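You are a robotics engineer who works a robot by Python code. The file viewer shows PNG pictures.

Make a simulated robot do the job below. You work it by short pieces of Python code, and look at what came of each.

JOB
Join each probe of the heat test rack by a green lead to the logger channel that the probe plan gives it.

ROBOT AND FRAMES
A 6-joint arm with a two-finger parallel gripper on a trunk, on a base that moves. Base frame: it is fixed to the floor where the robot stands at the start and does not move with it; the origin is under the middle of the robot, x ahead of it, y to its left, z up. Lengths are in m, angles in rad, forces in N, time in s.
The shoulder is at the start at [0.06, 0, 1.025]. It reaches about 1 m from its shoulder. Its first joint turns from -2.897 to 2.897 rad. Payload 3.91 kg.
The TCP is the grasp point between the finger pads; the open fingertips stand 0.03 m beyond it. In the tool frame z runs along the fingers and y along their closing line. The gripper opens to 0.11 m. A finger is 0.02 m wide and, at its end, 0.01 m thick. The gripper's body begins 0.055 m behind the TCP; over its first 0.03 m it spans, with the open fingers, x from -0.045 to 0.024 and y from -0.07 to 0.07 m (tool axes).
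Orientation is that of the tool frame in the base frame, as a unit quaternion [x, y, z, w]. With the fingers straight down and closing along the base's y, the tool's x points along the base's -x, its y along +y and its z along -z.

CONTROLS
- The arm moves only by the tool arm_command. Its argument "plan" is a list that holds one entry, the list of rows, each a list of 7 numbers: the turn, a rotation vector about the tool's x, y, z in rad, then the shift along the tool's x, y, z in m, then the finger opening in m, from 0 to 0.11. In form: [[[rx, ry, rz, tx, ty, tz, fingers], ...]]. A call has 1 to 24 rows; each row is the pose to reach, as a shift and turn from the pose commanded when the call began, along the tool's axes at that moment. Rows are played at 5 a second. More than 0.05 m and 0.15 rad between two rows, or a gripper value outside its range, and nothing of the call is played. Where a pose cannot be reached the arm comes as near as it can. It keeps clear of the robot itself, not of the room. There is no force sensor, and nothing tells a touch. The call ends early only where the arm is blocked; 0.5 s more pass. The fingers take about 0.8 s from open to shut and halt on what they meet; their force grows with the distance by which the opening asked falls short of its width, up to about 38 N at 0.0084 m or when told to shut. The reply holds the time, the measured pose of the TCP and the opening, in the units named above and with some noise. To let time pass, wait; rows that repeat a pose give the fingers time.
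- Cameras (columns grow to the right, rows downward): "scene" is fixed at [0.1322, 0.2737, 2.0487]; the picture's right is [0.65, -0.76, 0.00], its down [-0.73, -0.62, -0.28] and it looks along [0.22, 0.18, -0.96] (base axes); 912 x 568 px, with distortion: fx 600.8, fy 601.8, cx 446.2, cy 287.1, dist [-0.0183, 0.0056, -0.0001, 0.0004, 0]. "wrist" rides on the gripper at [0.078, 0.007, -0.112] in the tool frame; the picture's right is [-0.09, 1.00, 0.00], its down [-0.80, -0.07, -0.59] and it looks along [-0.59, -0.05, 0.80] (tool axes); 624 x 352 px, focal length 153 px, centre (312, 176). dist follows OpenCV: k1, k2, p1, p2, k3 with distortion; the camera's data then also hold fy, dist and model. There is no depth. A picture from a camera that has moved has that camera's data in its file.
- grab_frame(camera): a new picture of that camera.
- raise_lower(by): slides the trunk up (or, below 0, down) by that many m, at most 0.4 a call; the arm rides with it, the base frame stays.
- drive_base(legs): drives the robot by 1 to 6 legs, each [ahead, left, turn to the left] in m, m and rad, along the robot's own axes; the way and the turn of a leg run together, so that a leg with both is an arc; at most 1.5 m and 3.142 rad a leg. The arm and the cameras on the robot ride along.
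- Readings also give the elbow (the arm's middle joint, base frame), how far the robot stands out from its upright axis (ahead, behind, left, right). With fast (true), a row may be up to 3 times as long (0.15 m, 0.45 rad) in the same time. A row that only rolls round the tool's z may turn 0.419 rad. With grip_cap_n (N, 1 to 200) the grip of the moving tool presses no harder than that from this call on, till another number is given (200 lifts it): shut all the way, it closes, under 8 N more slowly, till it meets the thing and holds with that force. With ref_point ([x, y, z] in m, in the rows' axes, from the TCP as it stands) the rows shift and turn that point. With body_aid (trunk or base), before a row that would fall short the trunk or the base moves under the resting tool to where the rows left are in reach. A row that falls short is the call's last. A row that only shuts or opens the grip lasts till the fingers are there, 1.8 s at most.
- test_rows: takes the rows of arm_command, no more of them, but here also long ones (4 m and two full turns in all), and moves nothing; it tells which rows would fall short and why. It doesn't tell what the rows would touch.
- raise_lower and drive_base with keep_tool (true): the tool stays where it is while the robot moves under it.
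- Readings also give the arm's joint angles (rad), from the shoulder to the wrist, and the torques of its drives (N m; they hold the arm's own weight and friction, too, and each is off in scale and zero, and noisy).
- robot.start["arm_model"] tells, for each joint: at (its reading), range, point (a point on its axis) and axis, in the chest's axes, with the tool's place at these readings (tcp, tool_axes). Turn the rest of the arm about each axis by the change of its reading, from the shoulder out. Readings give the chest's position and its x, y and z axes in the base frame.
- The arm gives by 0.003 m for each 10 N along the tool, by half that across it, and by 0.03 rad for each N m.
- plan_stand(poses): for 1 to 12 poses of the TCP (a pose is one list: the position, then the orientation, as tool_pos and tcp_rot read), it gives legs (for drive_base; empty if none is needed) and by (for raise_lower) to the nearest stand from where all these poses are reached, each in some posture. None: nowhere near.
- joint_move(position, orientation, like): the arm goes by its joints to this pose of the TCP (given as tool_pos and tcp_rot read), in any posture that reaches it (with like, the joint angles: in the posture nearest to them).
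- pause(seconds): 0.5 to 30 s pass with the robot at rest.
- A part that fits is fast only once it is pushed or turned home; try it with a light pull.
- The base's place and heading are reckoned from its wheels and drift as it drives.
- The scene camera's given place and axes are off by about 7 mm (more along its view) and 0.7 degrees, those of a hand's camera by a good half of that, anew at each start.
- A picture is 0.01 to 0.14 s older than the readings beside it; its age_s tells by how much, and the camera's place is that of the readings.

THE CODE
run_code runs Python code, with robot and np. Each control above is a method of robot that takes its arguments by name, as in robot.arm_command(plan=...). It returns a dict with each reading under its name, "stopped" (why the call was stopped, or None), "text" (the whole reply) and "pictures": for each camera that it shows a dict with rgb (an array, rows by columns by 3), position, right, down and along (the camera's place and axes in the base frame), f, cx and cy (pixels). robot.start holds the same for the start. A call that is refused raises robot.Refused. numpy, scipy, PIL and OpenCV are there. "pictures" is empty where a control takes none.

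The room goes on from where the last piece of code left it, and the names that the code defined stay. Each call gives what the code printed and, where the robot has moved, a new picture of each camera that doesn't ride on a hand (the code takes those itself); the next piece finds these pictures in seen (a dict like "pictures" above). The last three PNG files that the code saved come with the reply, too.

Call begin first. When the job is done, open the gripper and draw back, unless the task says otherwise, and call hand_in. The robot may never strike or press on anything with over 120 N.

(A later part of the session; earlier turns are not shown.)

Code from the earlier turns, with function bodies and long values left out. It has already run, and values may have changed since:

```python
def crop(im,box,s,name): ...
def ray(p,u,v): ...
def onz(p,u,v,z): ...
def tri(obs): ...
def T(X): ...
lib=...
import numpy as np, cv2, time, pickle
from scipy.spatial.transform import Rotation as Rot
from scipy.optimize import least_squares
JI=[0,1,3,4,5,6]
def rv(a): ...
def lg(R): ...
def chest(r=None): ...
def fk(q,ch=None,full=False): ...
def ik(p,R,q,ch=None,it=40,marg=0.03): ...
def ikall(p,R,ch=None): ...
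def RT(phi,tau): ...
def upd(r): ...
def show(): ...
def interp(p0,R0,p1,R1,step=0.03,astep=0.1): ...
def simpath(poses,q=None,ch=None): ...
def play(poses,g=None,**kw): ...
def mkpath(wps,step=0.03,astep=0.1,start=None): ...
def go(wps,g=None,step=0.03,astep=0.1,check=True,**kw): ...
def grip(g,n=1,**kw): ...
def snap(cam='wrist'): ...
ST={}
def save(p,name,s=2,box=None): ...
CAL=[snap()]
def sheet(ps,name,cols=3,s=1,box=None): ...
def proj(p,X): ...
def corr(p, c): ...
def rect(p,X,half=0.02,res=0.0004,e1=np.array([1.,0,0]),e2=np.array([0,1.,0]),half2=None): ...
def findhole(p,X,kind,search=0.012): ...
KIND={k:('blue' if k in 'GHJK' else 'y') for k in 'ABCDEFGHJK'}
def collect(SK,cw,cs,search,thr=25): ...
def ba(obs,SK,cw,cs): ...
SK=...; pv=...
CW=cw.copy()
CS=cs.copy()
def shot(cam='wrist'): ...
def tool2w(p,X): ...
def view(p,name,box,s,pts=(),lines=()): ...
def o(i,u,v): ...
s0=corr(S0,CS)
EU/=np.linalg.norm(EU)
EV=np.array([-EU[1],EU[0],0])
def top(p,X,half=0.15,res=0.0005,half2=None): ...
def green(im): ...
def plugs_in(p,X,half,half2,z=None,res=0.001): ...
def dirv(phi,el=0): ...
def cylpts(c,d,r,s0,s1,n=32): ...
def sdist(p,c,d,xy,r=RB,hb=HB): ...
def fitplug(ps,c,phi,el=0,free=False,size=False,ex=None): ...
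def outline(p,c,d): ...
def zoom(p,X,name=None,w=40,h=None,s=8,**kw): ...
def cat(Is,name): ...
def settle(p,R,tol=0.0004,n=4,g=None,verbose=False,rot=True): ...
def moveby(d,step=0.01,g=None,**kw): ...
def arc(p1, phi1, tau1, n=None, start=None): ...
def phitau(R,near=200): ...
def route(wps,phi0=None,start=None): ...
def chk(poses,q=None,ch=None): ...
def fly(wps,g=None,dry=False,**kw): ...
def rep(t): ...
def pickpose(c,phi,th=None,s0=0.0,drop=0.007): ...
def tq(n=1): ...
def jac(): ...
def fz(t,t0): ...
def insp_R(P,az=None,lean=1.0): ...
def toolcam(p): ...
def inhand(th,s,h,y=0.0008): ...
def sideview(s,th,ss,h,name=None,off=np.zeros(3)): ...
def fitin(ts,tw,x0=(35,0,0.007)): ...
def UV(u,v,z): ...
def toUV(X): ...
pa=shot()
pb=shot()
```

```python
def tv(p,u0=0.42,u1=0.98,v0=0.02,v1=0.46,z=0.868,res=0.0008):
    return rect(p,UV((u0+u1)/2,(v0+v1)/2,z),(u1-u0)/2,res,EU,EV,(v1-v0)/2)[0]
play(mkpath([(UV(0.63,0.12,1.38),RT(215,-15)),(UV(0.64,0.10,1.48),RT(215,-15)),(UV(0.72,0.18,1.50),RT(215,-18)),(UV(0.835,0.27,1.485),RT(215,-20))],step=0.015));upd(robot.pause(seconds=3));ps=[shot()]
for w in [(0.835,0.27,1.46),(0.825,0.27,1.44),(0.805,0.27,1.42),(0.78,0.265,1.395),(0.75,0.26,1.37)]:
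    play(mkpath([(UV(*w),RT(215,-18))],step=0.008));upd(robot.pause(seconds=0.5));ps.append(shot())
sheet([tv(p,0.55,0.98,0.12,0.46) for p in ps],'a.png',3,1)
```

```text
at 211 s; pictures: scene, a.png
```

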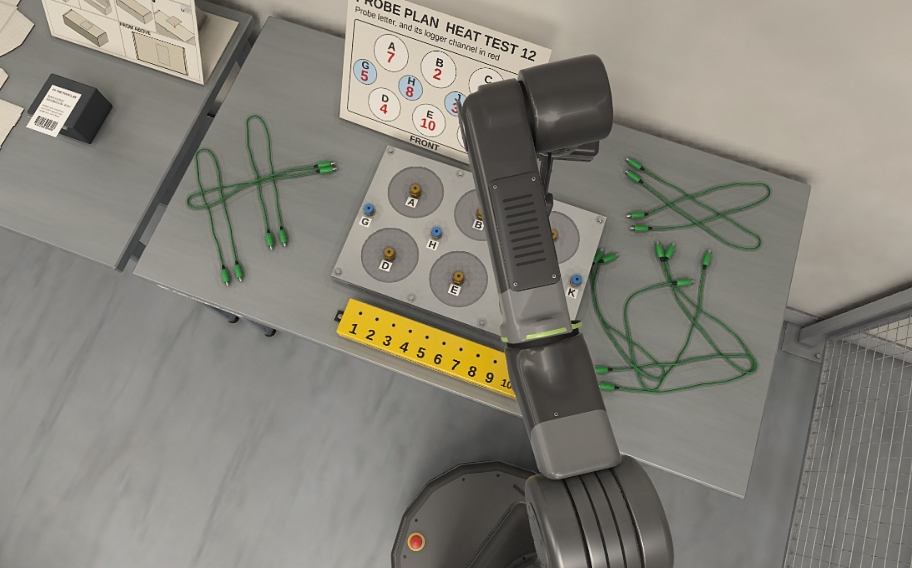

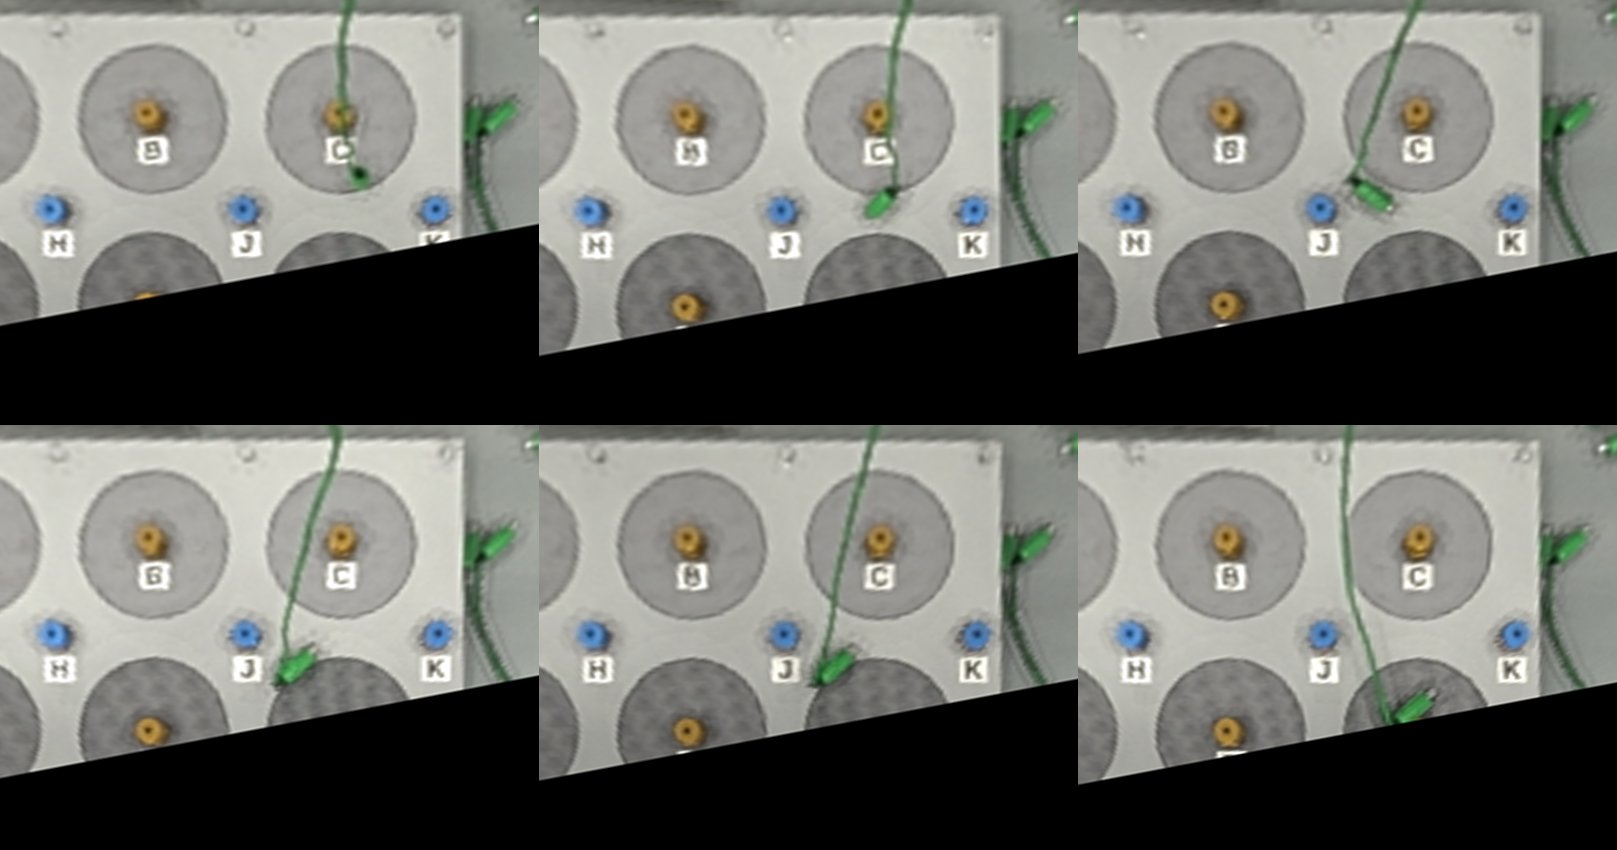

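```python
ps=[]
for w in [(0.62,0.25,1.36,225,-20),(0.52,0.25,1.30,230,-25),(0.47,0.26,1.20,235,-30)]:
    play(mkpath([(UV(*w[:3]),RT(*w[3:]))],step=0.015));upd(robot.pause(seconds=0.5));ps.append(shot('scene'))
ST['phi']=235
sheet([tv(p,0.42,0.98,0.05,0.46) for p in ps],'a.png',3,0.9);show()
```

```text
t 219.8 p [0.4067 0.6893 1.2023] w 0.0124 q [-1.22   0.894  0.     0.695 -0.143  1.042  0.305] tq [-0.1, -34.53, -0.02, -12.23, -1.13, -0.26, -0.07]
at 220 s; pictures: scene, a.png
```

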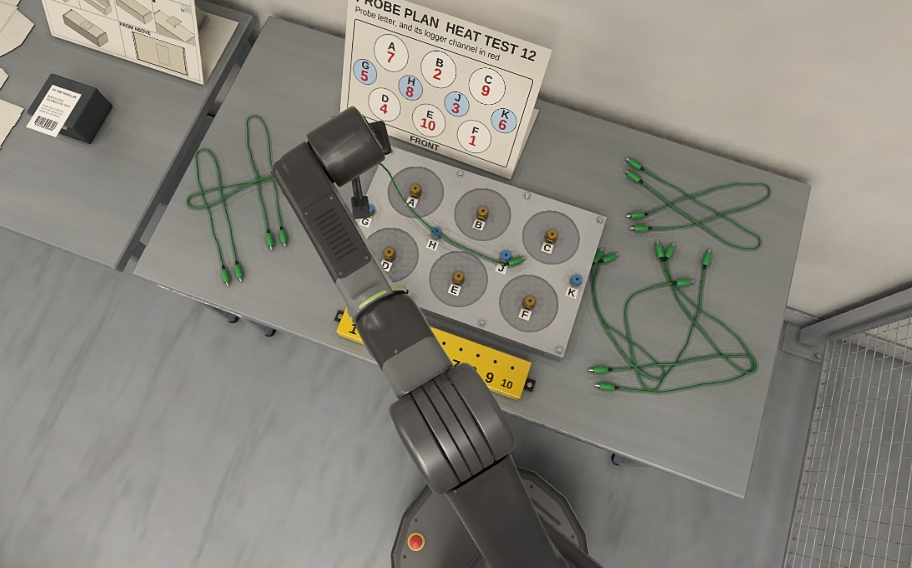

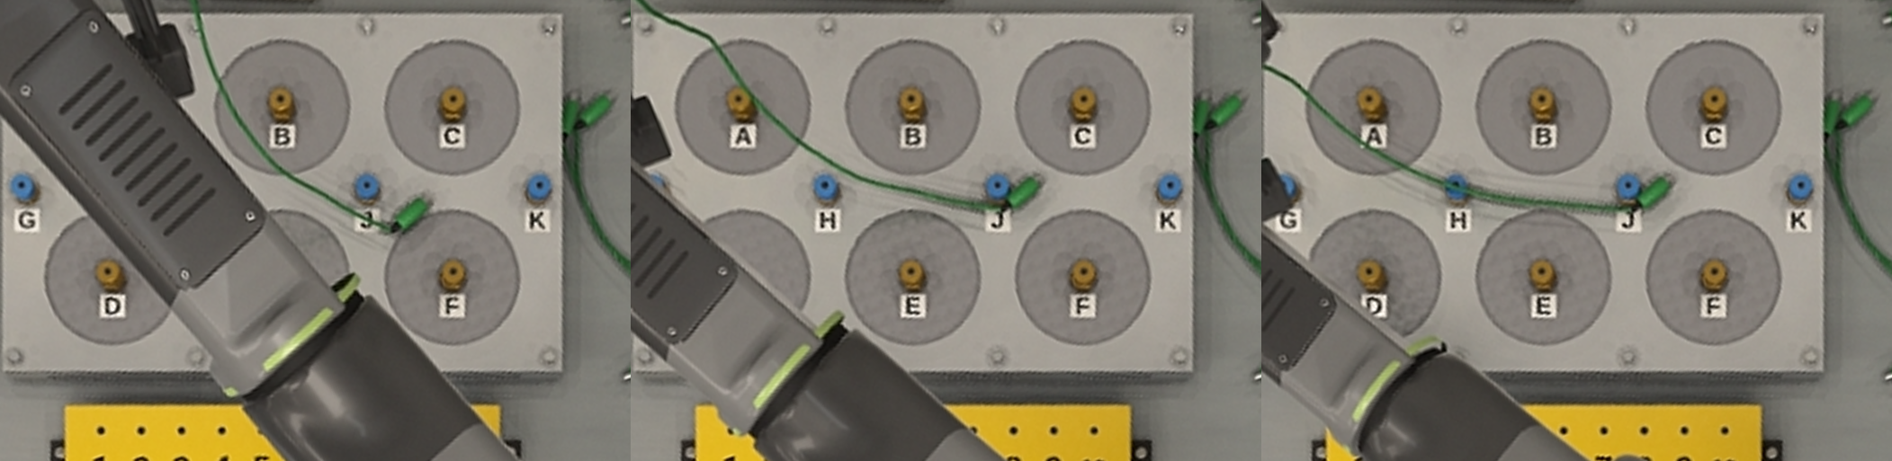

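```python
ps=[]
for w in [(0.46,0.19,1.25,235,-30),(0.41,0.19,1.25,235,-30)]:
    play(mkpath([(UV(*w[:3]),RT(*w[3:]))],step=0.012));upd(robot.pause(seconds=0.5));ps.append(shot('scene'))
sheet([tv(p,0.42,0.98,0.05,0.46) for p in ps],'a.png',2,1)
```

```text
at 225 s; pictures: scene, a.png
```

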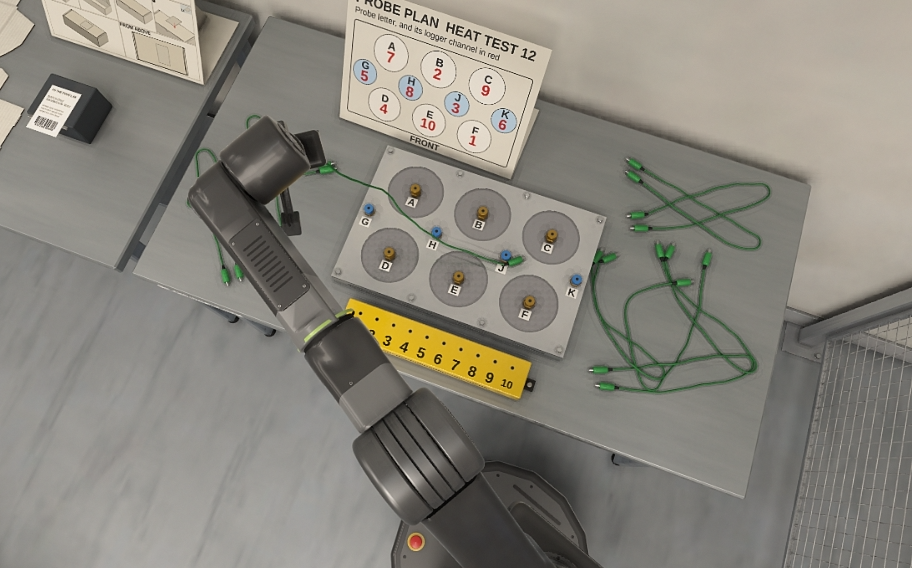

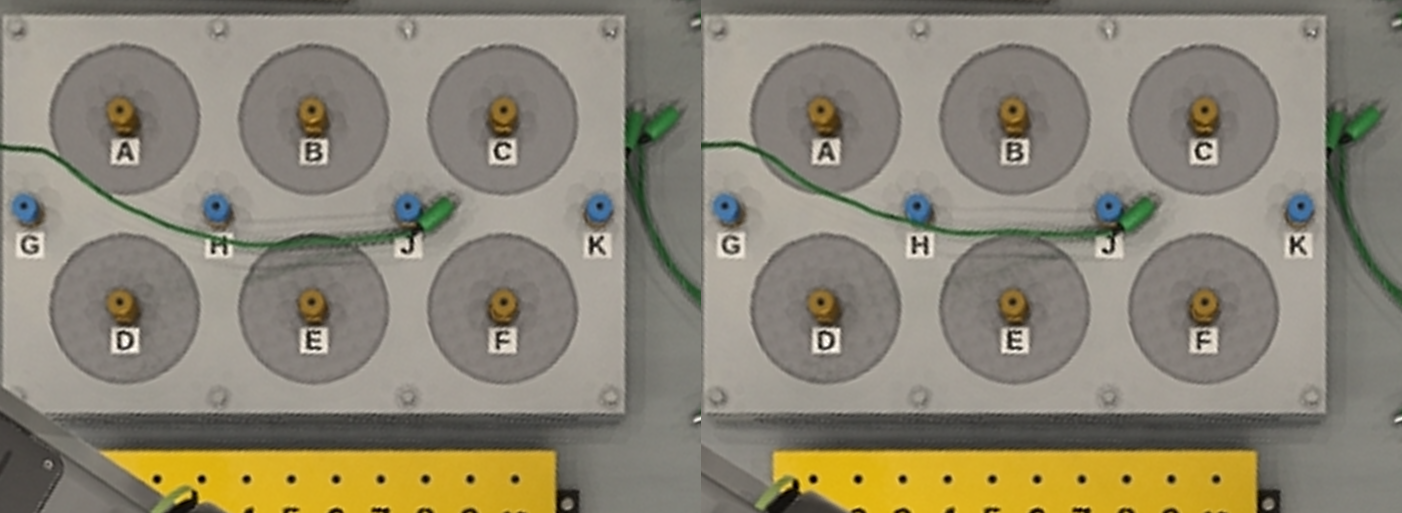

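```python
ps=[]
for w in [(0.42,0.12,1.25,235,-30),(0.41,0.10,1.26,235,-30)]:
    play(mkpath([(UV(*w[:3]),RT(*w[3:]))],step=0.008));upd(robot.pause(seconds=0.5));ps.append(shot('scene'));show()
sheet([tv(p,0.42,0.98,0.05,0.46) for p in ps],'a.png',2,1)
```

```text
t 228.0 p [0.2575 0.6896 1.2524] w 0.0124 q [-1.447  0.745  0.     0.845 -0.262  1.089  0.559] tq [-0.47, -31.76, 0.01, -12.11, -1.33, -0.35, -0.02]
t 229.8 p [0.2359 0.6921 1.2625] w 0.0124 q [-1.48   0.737  0.     0.829 -0.276  1.121  0.588] tq [-0.67, -31.13, 0.06, -11.95, -1.28, -0.37, -0.05]
at 230 s; pictures: scene, a.png
```

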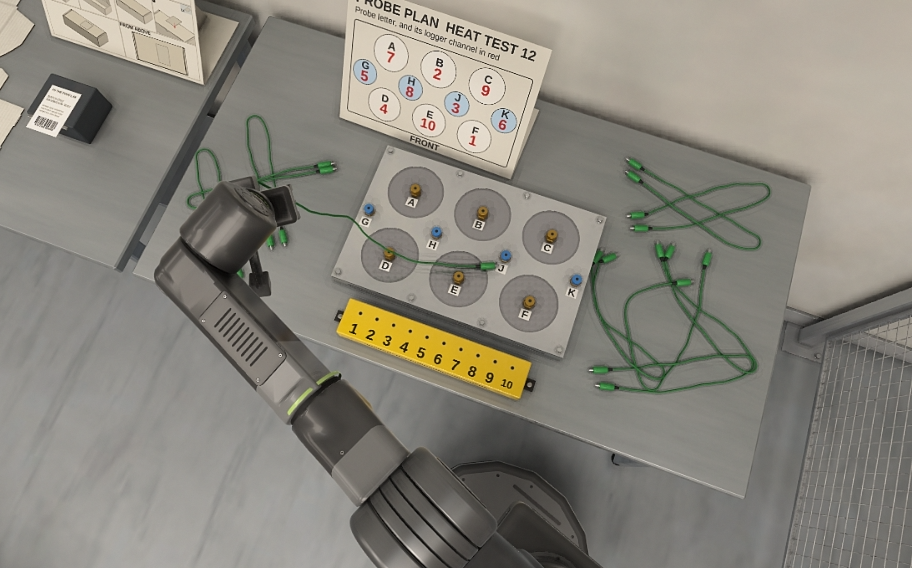

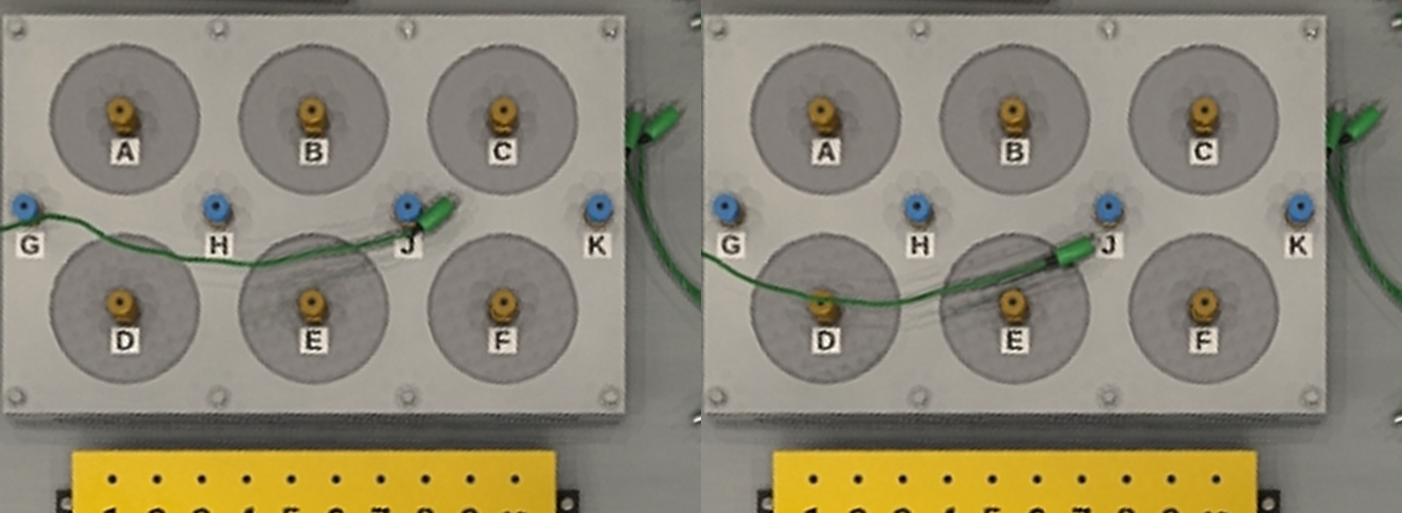

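```python
CALC=[corr(corr(p,CW),pv[i]) for i,p in enumerate(CAL)]
LRES=0.0004
def patch(p,X,half):
    im,uv=rect(p,X,half,LRES,EU,EV);f=im.astype(np.float32)
    H,W=p['rgb'].shape[:2];ok=(uv[...,0]>1)&(uv[...,0]<W-2)&(uv[...,1]>1)&(uv[...,1]<H-2)
    if p.get('cam')=='wrist': ok&=uv[...,1]<186+(430-uv[...,0])*0.055
    gm=(f[...,1]-np.maximum(f[...,0],f[...,2]))>10
    ok&=~(cv2.dilate(gm.astype(np.uint8),np.ones((9,9),np.uint8))>0)
    return f[...,1],ok
def match(p,X,tm,search=0.005):
    n=tm.shape[0]//2;g,ok=patch(p,X,n*LRES+search);m=ok.astype(np.float32)
    cc=lambda a,b:cv2.matchTemplate(a,b,cv2.TM_CCORR);one=np.ones_like(tm);t=(tm-tm.mean())/50;g=(g-128)/50*m
    N=cc(m,one)+1e-3;sg=cc(g,one);st=cc(m,t)
    r=(cc(g,t)-sg*st/N)/np.sqrt(np.maximum((cc(g*g,one)-sg*sg/N)*(cc(m,t*t)-st*st/N),1e-3))
    r[N<0.7*tm.size]=-1
    i,j=np.unravel_index(r.argmax(),r.shape)
    if r[i,j]<0.5 or i in(0,r.shape[0]-1) or j in(0,r.shape[1]-1) or r[i-1:i+2,j-1:j+2].min()<0: return None
    a=r[i-1:i+2,j-1:j+2];gx=(a[1,2]-a[1,0])/2;gy=(a[2,1]-a[0,1])/2
    Hs=np.array([[a[1,2]+a[1,0]-2*a[1,1],(a[2,2]+a[0,0]-a[0,2]-a[2,0])/4],[0,a[2,1]+a[0,1]-2*a[1,1]]]);Hs[1,0]=Hs[0,1]
    d=np.clip(-np.linalg.solve(Hs-1e-6*np.eye(2),[gx,gy]),-1,1);c0=r.shape[0]//2
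    Xh=X+(j+d[0]-c0)*LRES*EU-(i+d[1]-c0)*LRES*EV
    return proj(p,Xh),float(r[i,j]),Xh
LM={};ims=[]
for k in SK:
    X=SK[k]-0.030*EV;X[2]=0.861 if isinstance(k,int) else 0.8625
    if isinstance(k,int): X=X-0.003*EV
    best=None
    for p in CALC:
        g,ok=patch(p,X,0.0136)
        if ok.mean()<0.999: continue
        d=p['position']-X;u=proj(p,X);sc=min(np.linalg.norm(proj(p,X+0.001*e)-u) for e in (EU,EV))*(d[2]/np.linalg.norm(d))
        if not isinstance(k,int) and d@EV>0.3*d[2]: continue
        if best is None or sc>best[0]: best=(sc,p)
    for it in range(2):
        tm=cv2.GaussianBlur(patch(best[1],X,0.0136)[0],(0,0),1.0)
        ob=[(p,*m[0]) for p in CALC+[s0] for m in [match(p,X,tm)] if m and m[1]>0.75]
        X2,e=tri(ob)
        if not isinstance(k,int): X=X2
    LM[k]=(X,tm);ims.append(np.dstack([tm]*3).clip(0,255).astype(np.uint8));print(k,toUV(X2),len(ob),np.round(np.max(e)*1000,2),round(best[0],2))
sheet(ims,'a.png',10,2)
```

```text
A [0.5149 0.3385 0.8595] 5 0.14 0.45
B [0.6703 0.3393 0.8595] 4 0.08 0.7
C [0.8244 0.3386 0.8596] 6 0.09 0.81
D [0.5176 0.1857 0.8594] 5 0.1 0.84
E [0.6704 0.1851 0.8594] 8 0.16 0.81
F [0.825  0.1859 0.8595] 8 0.23 0.81
G [0.4415 0.2616 0.8616] 6 0.26 0.67
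H [0.594  0.2613 0.8614] 6 0.22 0.84
J [0.7461 0.2612 0.8614] 7 0.26 0.79
K [0.8983 0.2615 0.8616] 6 0.09 0.77
1 [0.5077 0.045  0.8606] 4 0.05 0.77
2 [0.5439 0.0451 0.8607] 4 0.25 0.82
3 [0.58   0.0447 0.8605] 6 0.13 0.97
4 [0.6159 0.0451 0.8606] 7 0.11 0.91
5 [0.6519 0.045  0.8606] 7 0.14 0.94
6 [0.688  0.045  0.8606] 8 0.14 0.94
7 [0.7241 0.045  0.8606] 9 0.24 0.92
8 [0.7602 0.045  0.8606] 7 0.1 0.87
9 [0.796  0.0448 0.8607] 7 0.1 0.83
10 [0.8321 0.0448 0.8606] 7 0.14 0.85
at 230 s; pictures: a.png
```

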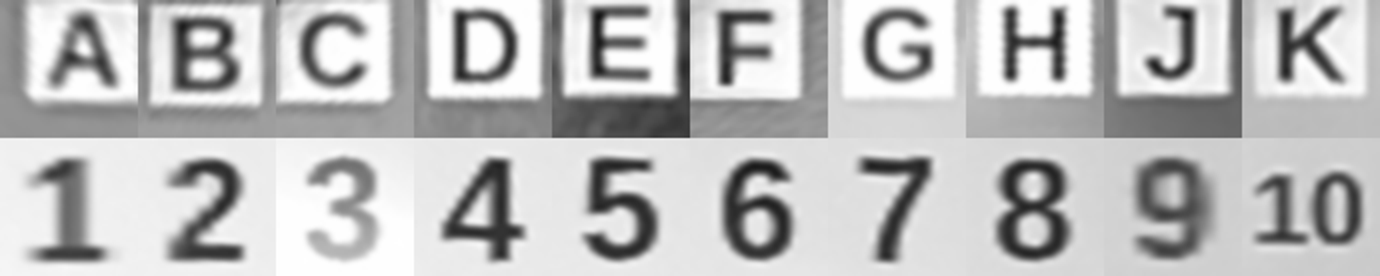

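```python
pickle.dump((CW,CS,SK,LM),open('cal.pkl','wb'))
lib4=r'''
USED=set()
def shift(p,x):
    # rigid correction about the camera: x = rot(3), trans(3) in world axes
    o=dict(p);R=rv(np.array(x[:3]));c=p['position']
    for k in ('right','down','along'): o[k]=R@p[k]
    o['position']=c+x[3:];o['tp']=c+x[3:]+R@(p['tp']-c);o['tR']=R@p['tR'];return o
def locate(p,search=0.006,verbose=True,sr=0.003,skip=()):
    x=np.zeros(6);names=[];rms=0
    for srch in (search,0.0024):
        pc=shift(p,x);ob=[];names=[]
        for k in SK:
            X=SK[k];u,v=proj(pc,X);d=pc['position']-X;el=d[2]/np.linalg.norm(d)
            if k not in USED and k not in skip and 12<u<612 and 6<v<183 and np.linalg.norm(d)<0.45 and el>0.28 and not (285<u<335 and v>130):
                g,ok=patch(pc,X,0.0048)
                h=findhole(pc,X,KIND[k],srch) if ok.mean()>0.97 else None
                if h and h[1]>30: ob.append((X,h[0],1.0));names.append(str(k))
            X,tm=LM[k];u,v=proj(pc,X);d=pc['position']-X;el=d[2]/np.linalg.norm(d)
            if 12<u<612 and 6<v<183 and np.linalg.norm(d)<0.45 and el>0.28:
                m=match(pc,X,tm,srch)
                if m and m[1]>0.8: ob.append((X,m[0],0.7));names.append('_'+str(k))
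        if len(ob)<2:
            print('locate: too few',names);p=dict(p);p['nloc']=len(ob);return p
        X=np.array([o[0] for o in ob]);uv=np.array([o[1] for o in ob]);w=np.array([o[2] for o in ob])[:,None]
        f=lambda x:np.r_[((proj(shift(p,x),X)-uv)*w/0.1).ravel(),x[:3]/sr,x[3:]/max(0.004,search/2)]
        s=least_squares(f,x,loss='soft_l1',f_scale=1.5,x_scale=0.001);s=least_squares(f,s.x,loss='cauchy',f_scale=2,x_scale=0.001);x=s.x
    r=np.linalg.norm(proj(shift(p,x),X)-uv,axis=1);o=shift(p,x);o['nloc']=int((r<0.4).sum())
    C=np.linalg.inv(s.jac.T@s.jac);a=p['tp']+0.045*p['tR'][:,2]-p['position'];A=np.hstack([-np.cross(np.eye(3),a).T*-1,np.eye(3)]);A[:,:3]=np.array([np.cross(e,a) for e in np.eye(3)]).T
    o['sd']=np.sqrt(np.diag(A@C@A.T))
    if verbose: print('  loc n=%d/%d med=%.2f corr(mm)'%(o['nloc'],len(r),np.median(r)),((o['tp']-p['tp'])*1000).round(1),'rot',(x[:3]*1000).round(1),'sd',(o['sd']*1000).round(2))
    return o
HAND={'th':35,'s':0.0005,'h':0.007,'y':0.0006}
def tipT():
    c,d=inhand(HAND['th'],HAND['s'],HAND['h'],HAND['y']);return c+0.024*d
def inspose(k,h,phi=200):
    R=RT(phi,-HAND['th']);return SK[k]+[0,0,h]-R@tipT(),R
def tiperr(k,p):
    t=p['tp']+p['tR']@tipT()-SK[k];y=p['tR'][:,1].copy();y[2]=0;y/=np.linalg.norm(y)
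    return t,np.array([t@y,t@np.cross(y,[0,0,1]),t[2]])*1000
def handview(p,k=None,s=10):
    c,d=inhand(HAND['th'],HAND['s'],HAND['h'],HAND['y']);L=outline(p,p['tp']+p['tR']@c,p['tR']@d)
    if k is not None: t=np.arange(25)*np.pi/12;L.append(SK[k]+0.0033*np.stack([np.cos(t),np.sin(t),0*t],1))
    return view(p,None,(288,112,332,182),s,lines=L)
def align(k,h,tol=0.0006,n=7):
    for i in range(n):
        p=locate(shot(),verbose=(i==0));t,e=tiperr(k,p);print('  align',e.round(1))
        if np.hypot(t[0],t[1])<tol and abs(t[2]-h)<0.0015: break
        if i<n-1: play([(ST['pc']-(t-[0,0,h])*(1 if i==0 else 0.7),ST['Rc'])]*2)
    return p
'''
open('lib4.py','w').write(lib4);exec(lib4)
pI,RI=inspose('B',0.012)
ps=mkpath([(UV(0.41,0.19,1.12),RT(235,-32)),(UV(0.46,0.27,1.02),RT(225,-35)),(UV(0.56,0.33,0.98),RT(210,-35)),(pI+[0,0,0.03],RI),(pI,RI)],step=0.02)
assert chk(ps);play(ps);ST['phi']=200;upd(robot.pause(seconds=0.5))
p=locate(shot());print(tiperr('B',p));save(p,'a.png',3,(0,0,624,200));cat([handview(p,'B'),view(p,None,(288,112,332,182),10)],'b.png')
```

```text
n=31 e=0.0000 jump=0.05 lowwrist=1.066 qend [-0.96  1.11  1.24 -0.92  0.42  1.4 ] min|q6| 0.42 q5 -0.92 -0.28 q7 0.54 1.4
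  loc n=8/8 med=0.08 corr(mm) [-1.1  0.1 -0.2] rot [0.3 1.3 0.1] sd [0.04 0.05 0.08]
(array([-0.0003,  0.0033,  0.0147]), array([ 3.2108,  0.8424, 14.6761]))
at 238 s; pictures: scene, a.png, b.png
```

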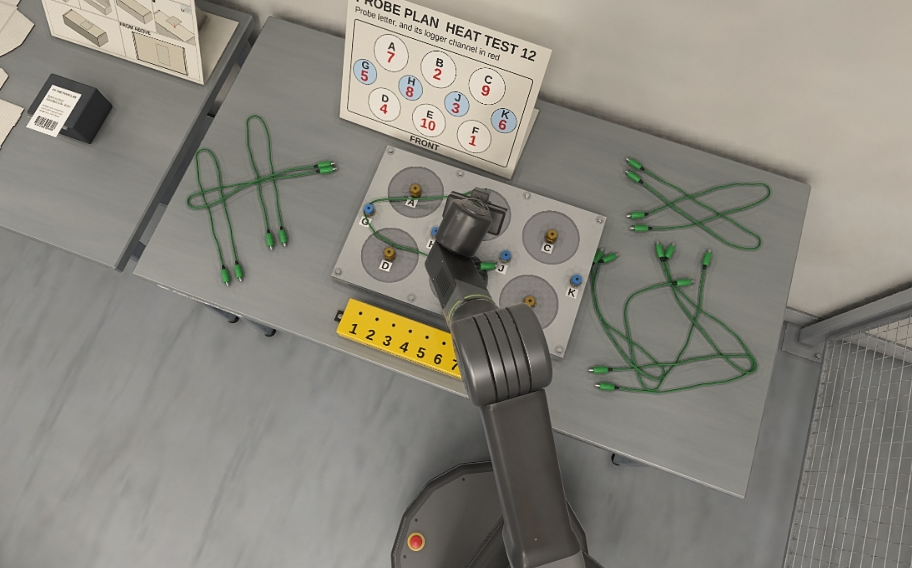

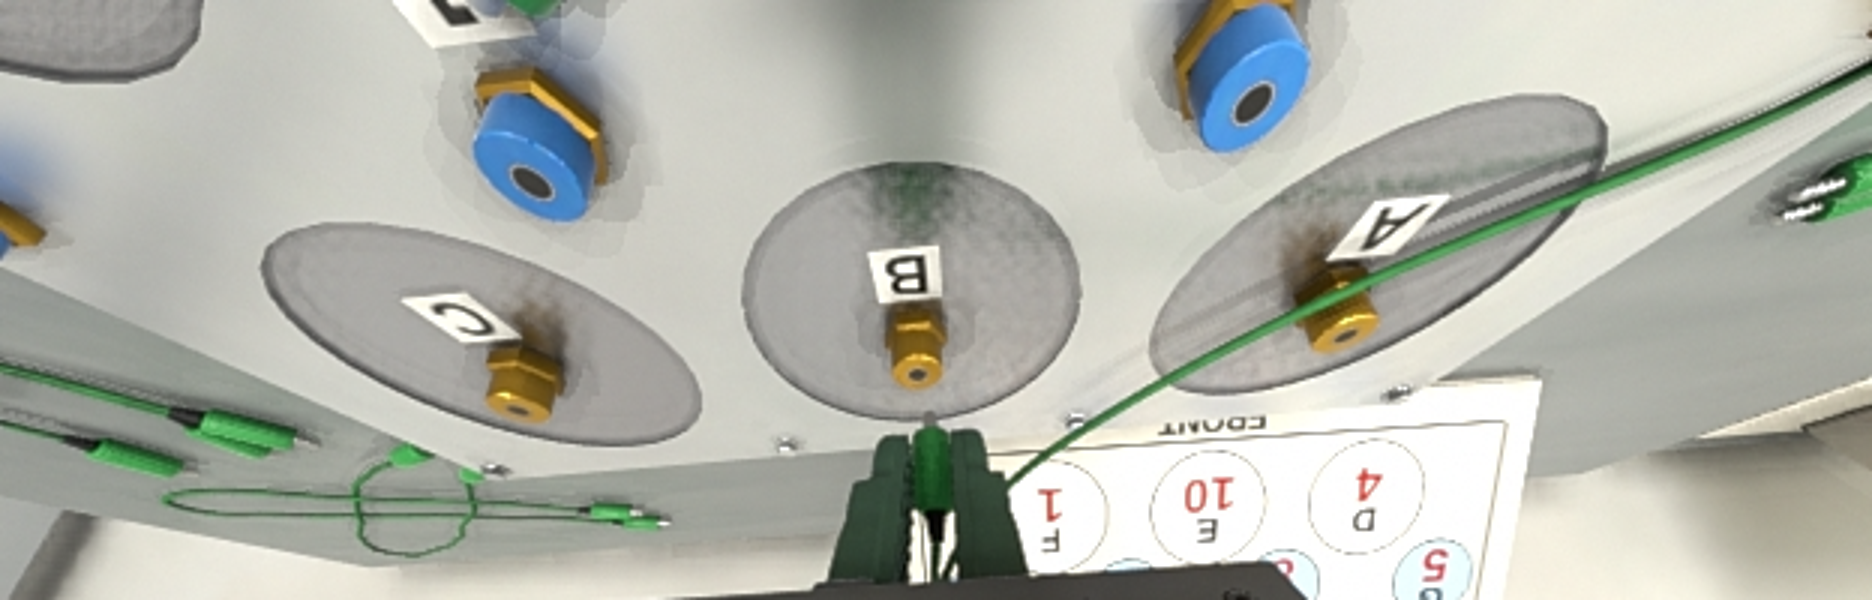

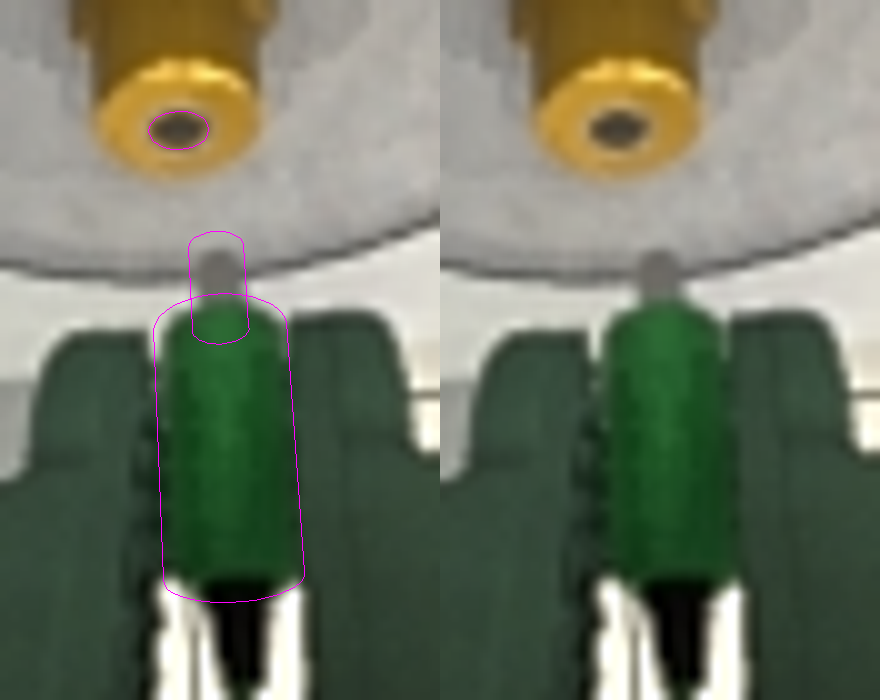

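```python
p=align('B',0.004);t0=tq(3);ims=[handview(p,'B',6)];base=ST['pc'].copy()
for d in (2,4,6,8,10,12,14,16,18):
    play([(base-[0,0,d/1000],ST['Rc'])]*2);t=tq(1);F=fz(t,t0);p=locate(shot(),verbose=False,skip=('B',));e=tiperr('B',p)[1];ims.append(handview(p,'B',6))
    print(d,e.round(1),round(F,1),(t-t0)[JI].round(2))
    if F>9: break
cat(ims[-7:],'a.png')
```

```text
loc n=8/8 med=0.09 corr(mm) [-1.1  0.1 -0.2] rot [0.3 1.3 0.1] sd [0.04 0.05 0.08]
  align [ 3.2  0.8 14.7]
  align [-0.   1.1  4.5]
  align [ 0.3 -0.6  5. ]
  align [ 0.8 -0.5  3.3]
  align [ 0.8 -0.6  3.5]
  align [-0.8  0.   2.7]
  align [0.2 0.2 3.7]
2 [-1.3  1.9  1.9] 0.5 [ 0.69  0.42  0.36 -0.05 -0.01  0.  ]
4 [1.3 1.4 1.4] 0.6 [ 0.63  0.27  0.58  0.   -0.01 -0.03]
6 [ 0.2  0.1 -1.4] 0.9 [-0.41  1.25 -0.73  0.14 -0.17 -0.02]
8 [-1.4 -0.5 -4.2] 1.5 [-0.6   2.1  -0.35 -0.02 -0.3   0.01]
10 [-1.1  0.3 -3.4] 4.2 [-0.61  4.19  0.73  0.09 -0.38  0.05]
12 [ 0.7 -0.  -4.7] 6.1 [-0.9   5.33  1.58  0.27 -0.5   0.07]
14 [ 0.3 -1.6 -4. ] 8.7 [-0.87  6.96  2.87  0.43 -0.51  0.09]
16 [ 0.8  0.3 -5.3] 10.8 [-1.43  8.47  3.42  0.59 -0.47  0.06]
at 247 s; pictures: scene, a.png
```

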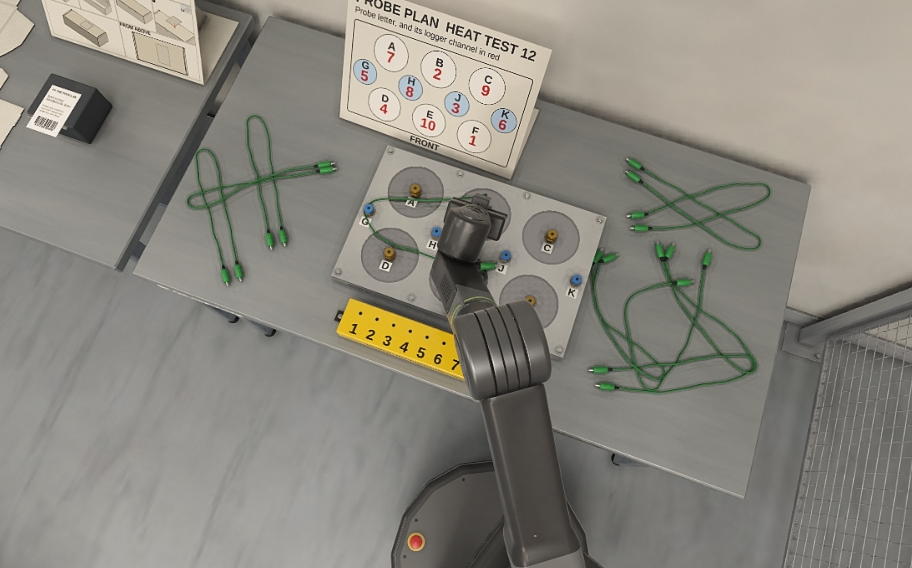

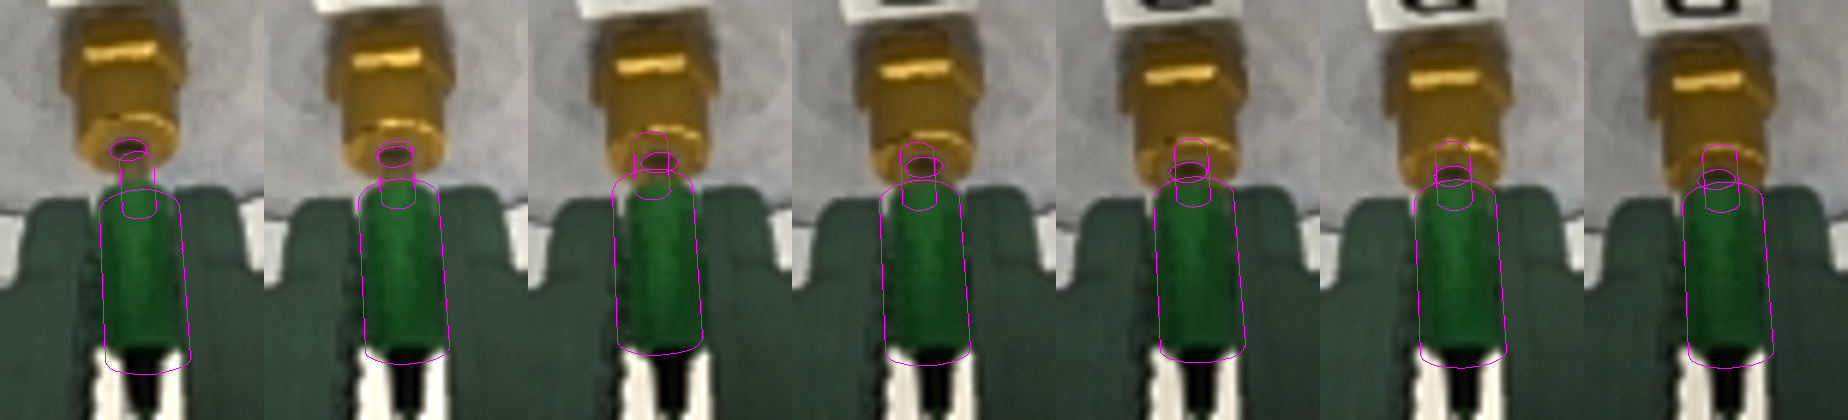

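```python
Ts=[toolcam(corr(p,CW)) for p in CAL[1:]]
HE_t=np.mean([t['position'] for t in Ts],0);HE_R=Rot.from_matrix([np.stack([t['right'],t['down'],t['along']],1) for t in Ts]).mean().as_matrix()
print(HE_t,np.std([t['position'] for t in Ts],0),HE_R)
def shot(cam='wrist',wait=0.25):
    if wait: time.sleep(wait)
    p=corr(snap(cam),CW if cam=='wrist' else CS)
    if cam=='wrist':
        M=np.stack([p['right'],p['down'],p['along']],1);p['tR']=M@HE_R.T;p['tp']=p['position']-p['tR']@HE_t
    return p
ims=[]
for i in range(2):
    upd(robot.pause(seconds=0.5));p=locate(shot(),skip=('B',));print(tiperr('B',p)[1],fz(tq(1),t0),(ST['pc']-ST['p'])*1000,(p['tp']-ST['p'])*1000)
cat([handview(p,'B'),view(p,None,(288,112,332,182),10)],'a.png')
```

```text
[ 0.0733  0.008  -0.1111] [0.0011 0.0004 0.0004] [[-0.0871 -0.8012 -0.5921]
 [ 0.9962 -0.0717 -0.0495]
 [-0.0028 -0.5941  0.8044]]
  loc n=6/6 med=0.06 corr(mm) [-0.1 -0.3  0.3] rot [0.7 0.8 2.4] sd [0.03 0.04 0.1 ]
[ 0.0942  0.8132 -6.4466] 11.103690345986292 [ 1.1763 -4.8085 -8.2431] [ 0.685  -0.7187 -0.7851]
  loc n=6/6 med=0.08 corr(mm) [-0.1 -0.3  0.3] rot [0.6 0.9 2.3] sd [0.03 0.04 0.11]
[ 0.0955  0.8186 -6.4538] 10.679291174246075 [ 1.1763 -4.8085 -8.2431] [ 0.6933 -0.7099 -0.7898]
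at 248 s; pictures: scene, a.png
```

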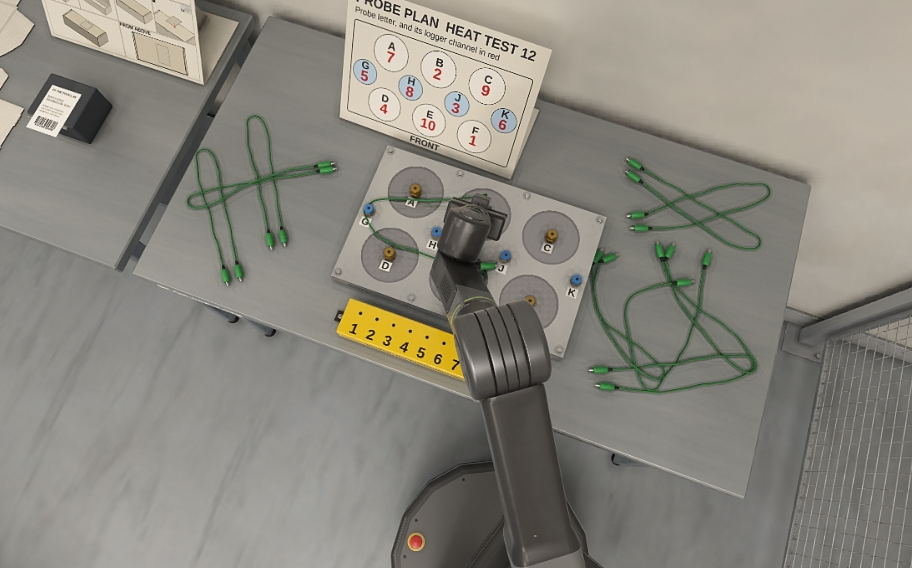

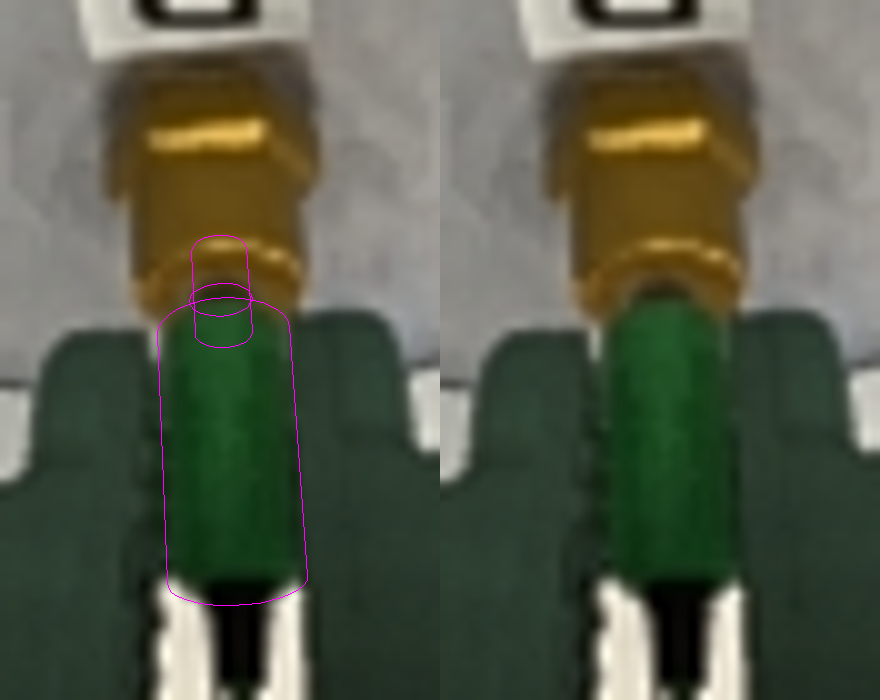

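```python
ims=[]
for d in (18,20,22,24,26,28,30,32):
    play([(base-[0,0,d/1000],ST['Rc'])]*2);t=tq(2);F=fz(t,t0);p=locate(shot(),verbose=False,skip=('B',));e=tiperr('B',p)[1];ims.append(handview(p,'B',6))
    print(d,e.round(1),round(F,1),(t-t0)[JI].round(2))
    if F>24: break
cat(ims[-7:],'a.png')
```

```text
18 [ 0.1  0.8 -9.1] 8.8 [-0.04  6.84  2.61  0.52 -0.2  -0.02]
20 [  0.1   0.8 -10.6] 8.2 [-0.91  6.81  1.87  0.49 -0.45 -0.03]
22 [  0.1   0.8 -10.6] 13.2 [-1.84 10.89  3.68  0.65 -0.68  0.  ]
SHORT time_s: 251.2
tool_pos: [0.5565, 0.5272, 0.9124]
tcp_rot: [-0.164, 0.938, 0.053, 0.301]
width: 0.0124
joint angles: [-0.955, 1.152, 0.0, 1.253, -1.04, 0.394, 1.522]
joint torques: [-2.28, -21.97, 0.16, -1.91, 0.12, -0.86, 0.06]
elbow: [0.2751, 0.3075, 1.3401]
joints allow a turn about the tool's z of: [1.396, -4.538]
trunk travel left (down, up): [-0.535, 0.005]
robot x, y, heading: [-0.0015, -0.0011, 0.011]
stands out: [0.585, 0.28, 0.575, 0.28]
chest position: [-0.0001, 0.0005, 1.1206]
chest axes: [[1.0, -0.0001, 0.0004], [0.0001, 1.0, -0.0003], [-0.0004, 0.0003, 1.0]] goal [0.5577 0.523  0.901 ]
Traceback (most recent call last):
  File "code43", line 4, in <module>
    play([(base-[0,0,d/1000],ST['Rc'])]*2);t=tq(2);F=fz(t,t0);p=locate(shot(),verbose=False,skip=('B',));e=tiperr('B',p)[1];ims.append(handview(p,'B',6))
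    ~~~~^^^^^^^^^^^^^^^^^^^^^^^^^^^^^^^^^^
RuntimeError: stopped
at 251 s; pictures: scene
```

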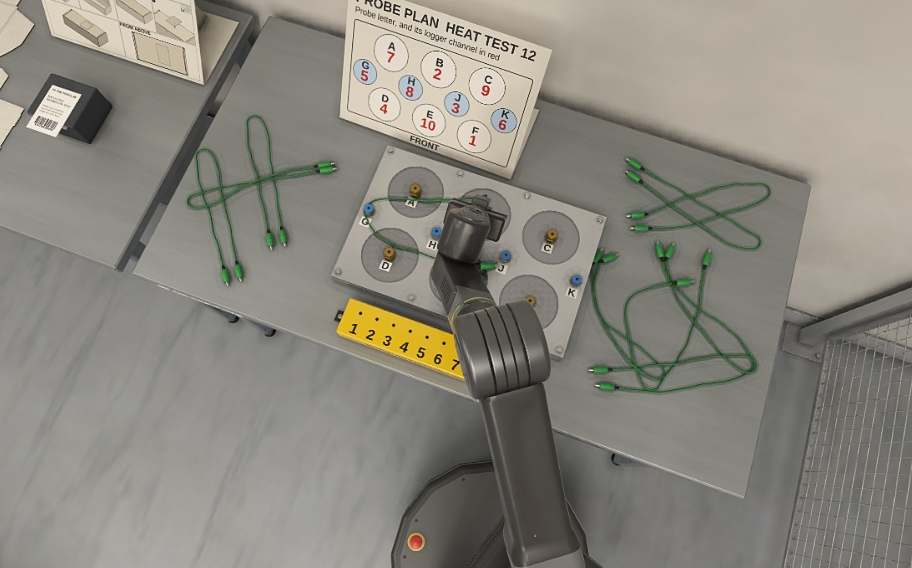

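```python
lib=lib.replace("np.linalg.norm(ST['p']-ch[-1][0])>0.012","np.linalg.norm(ST['p']-ch[-1][0])>0.025");open('lib.py','w').write(lib);exec(lib)
ST['pc']=base-[0,0,0.024];ST['Rc']=RI.copy()
for d in (18,15,13,12,11):
    play([(base-[0,0,d/1000],ST['Rc'])]*2);t=tq(2);F=fz(t,t0);p=locate(shot(),verbose=False,skip=('B',));e=tiperr('B',p)[1]
    print(d,e.round(1),round(F,1),(t-t0)[JI].round(2))
    if F<-3: break
cat([handview(p,'B'),view(p,None,(288,112,332,182),10)],'a.png')
```

```text
18 [  0.1   0.8 -10.6] 4.7 [-1.38  4.78  0.55  0.14 -0.56  0.04]
15 [  0.1   0.8 -10.7] -1.9 [-0.15 -0.5  -1.65 -0.13 -0.35 -0.  ]
13 [  0.1   0.8 -10.6] -6.8 [ 0.22 -4.84 -2.95 -0.28 -0.14 -0.08]
at 254 s; pictures: scene, a.png
```

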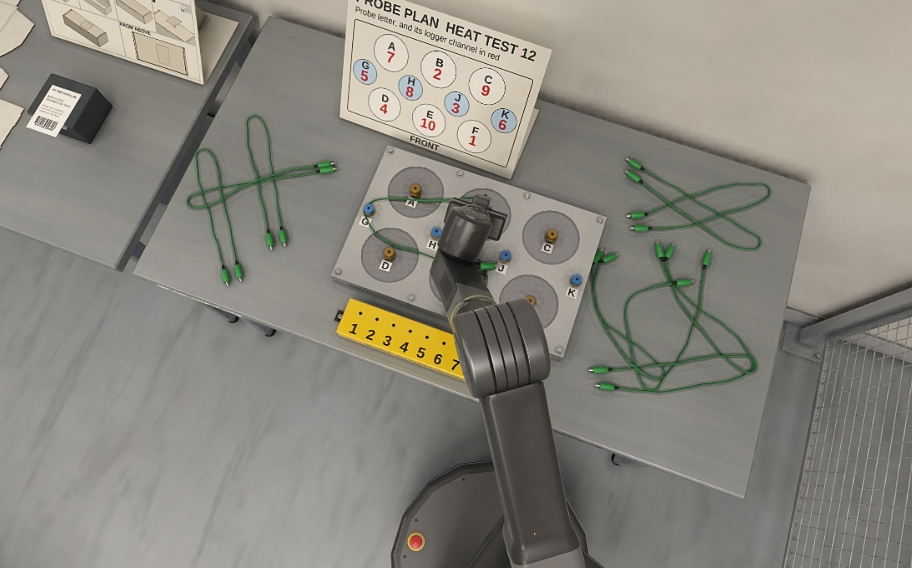

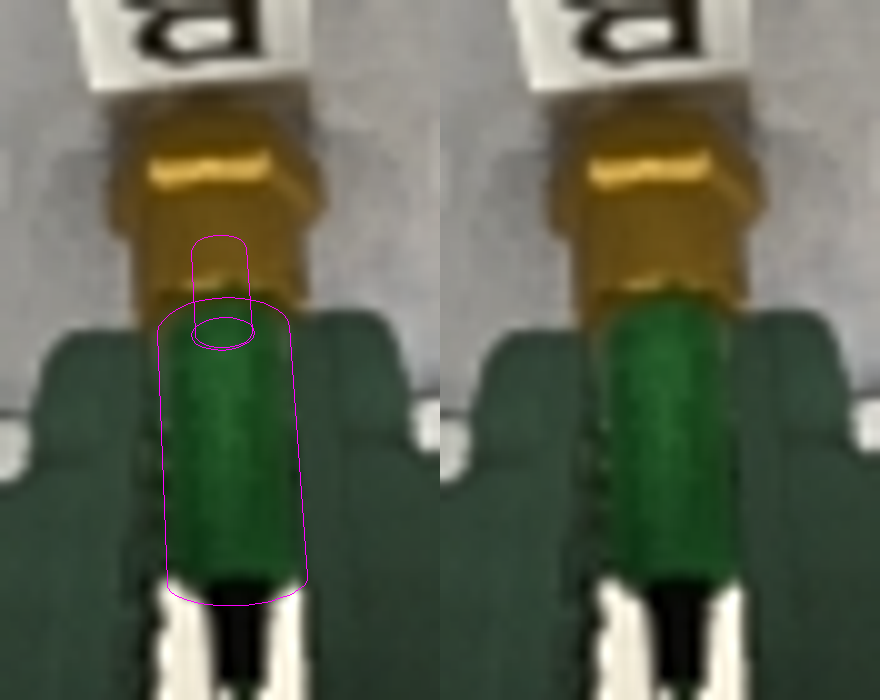

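```python
play([(base-[0,0,0.016],ST['Rc'])]*2);grip(0.026,3);USED.add('B')
go([(ST['pc']-0.05*ST['Rc'][:,2],None)],step=0.012);pa=shot()
moveby([0,0,0.08],step=0.025)
fly([(UV(0.62,0.22,1.05),260,0)]);pb=locate(shot());s=shot('scene')
save(pa,'a.png',4,(162,20,462,200));save(pb,'b.png',4,(162,20,462,200));save(tv(s),'c.png',1.5)
print(plugs_in(s,UV(0.7,0.26,0),0.1,0.08,z=0.8685),plugs_in(pb,UV(0.7,0.26,0),0.06,0.05,z=0.8685))
```

```text
n=14 e=0.0000 jump=0.19 lowwrist=1.174 qend [-1.08  0.92  0.98  0.    1.24 -0.32] min|q6| 0.53 q5 -0.62 0.02 q7 -0.32 1.05
  loc n=18/18 med=0.05 corr(mm) [-0.7  0.5  0.1] rot [0.5 0.2 0.6] sd [0.21 0.24 0.14]
[(array([0.4869, 0.453 , 0.8685]), np.float64(-45.9827804182705), np.float64(385.00000000000006))] [(array([0.4876, 0.4531, 0.8685]), np.float64(-47.4756554490131), np.float64(381.0))]
at 262 s; pictures: scene, a.png, b.png, c.png
```

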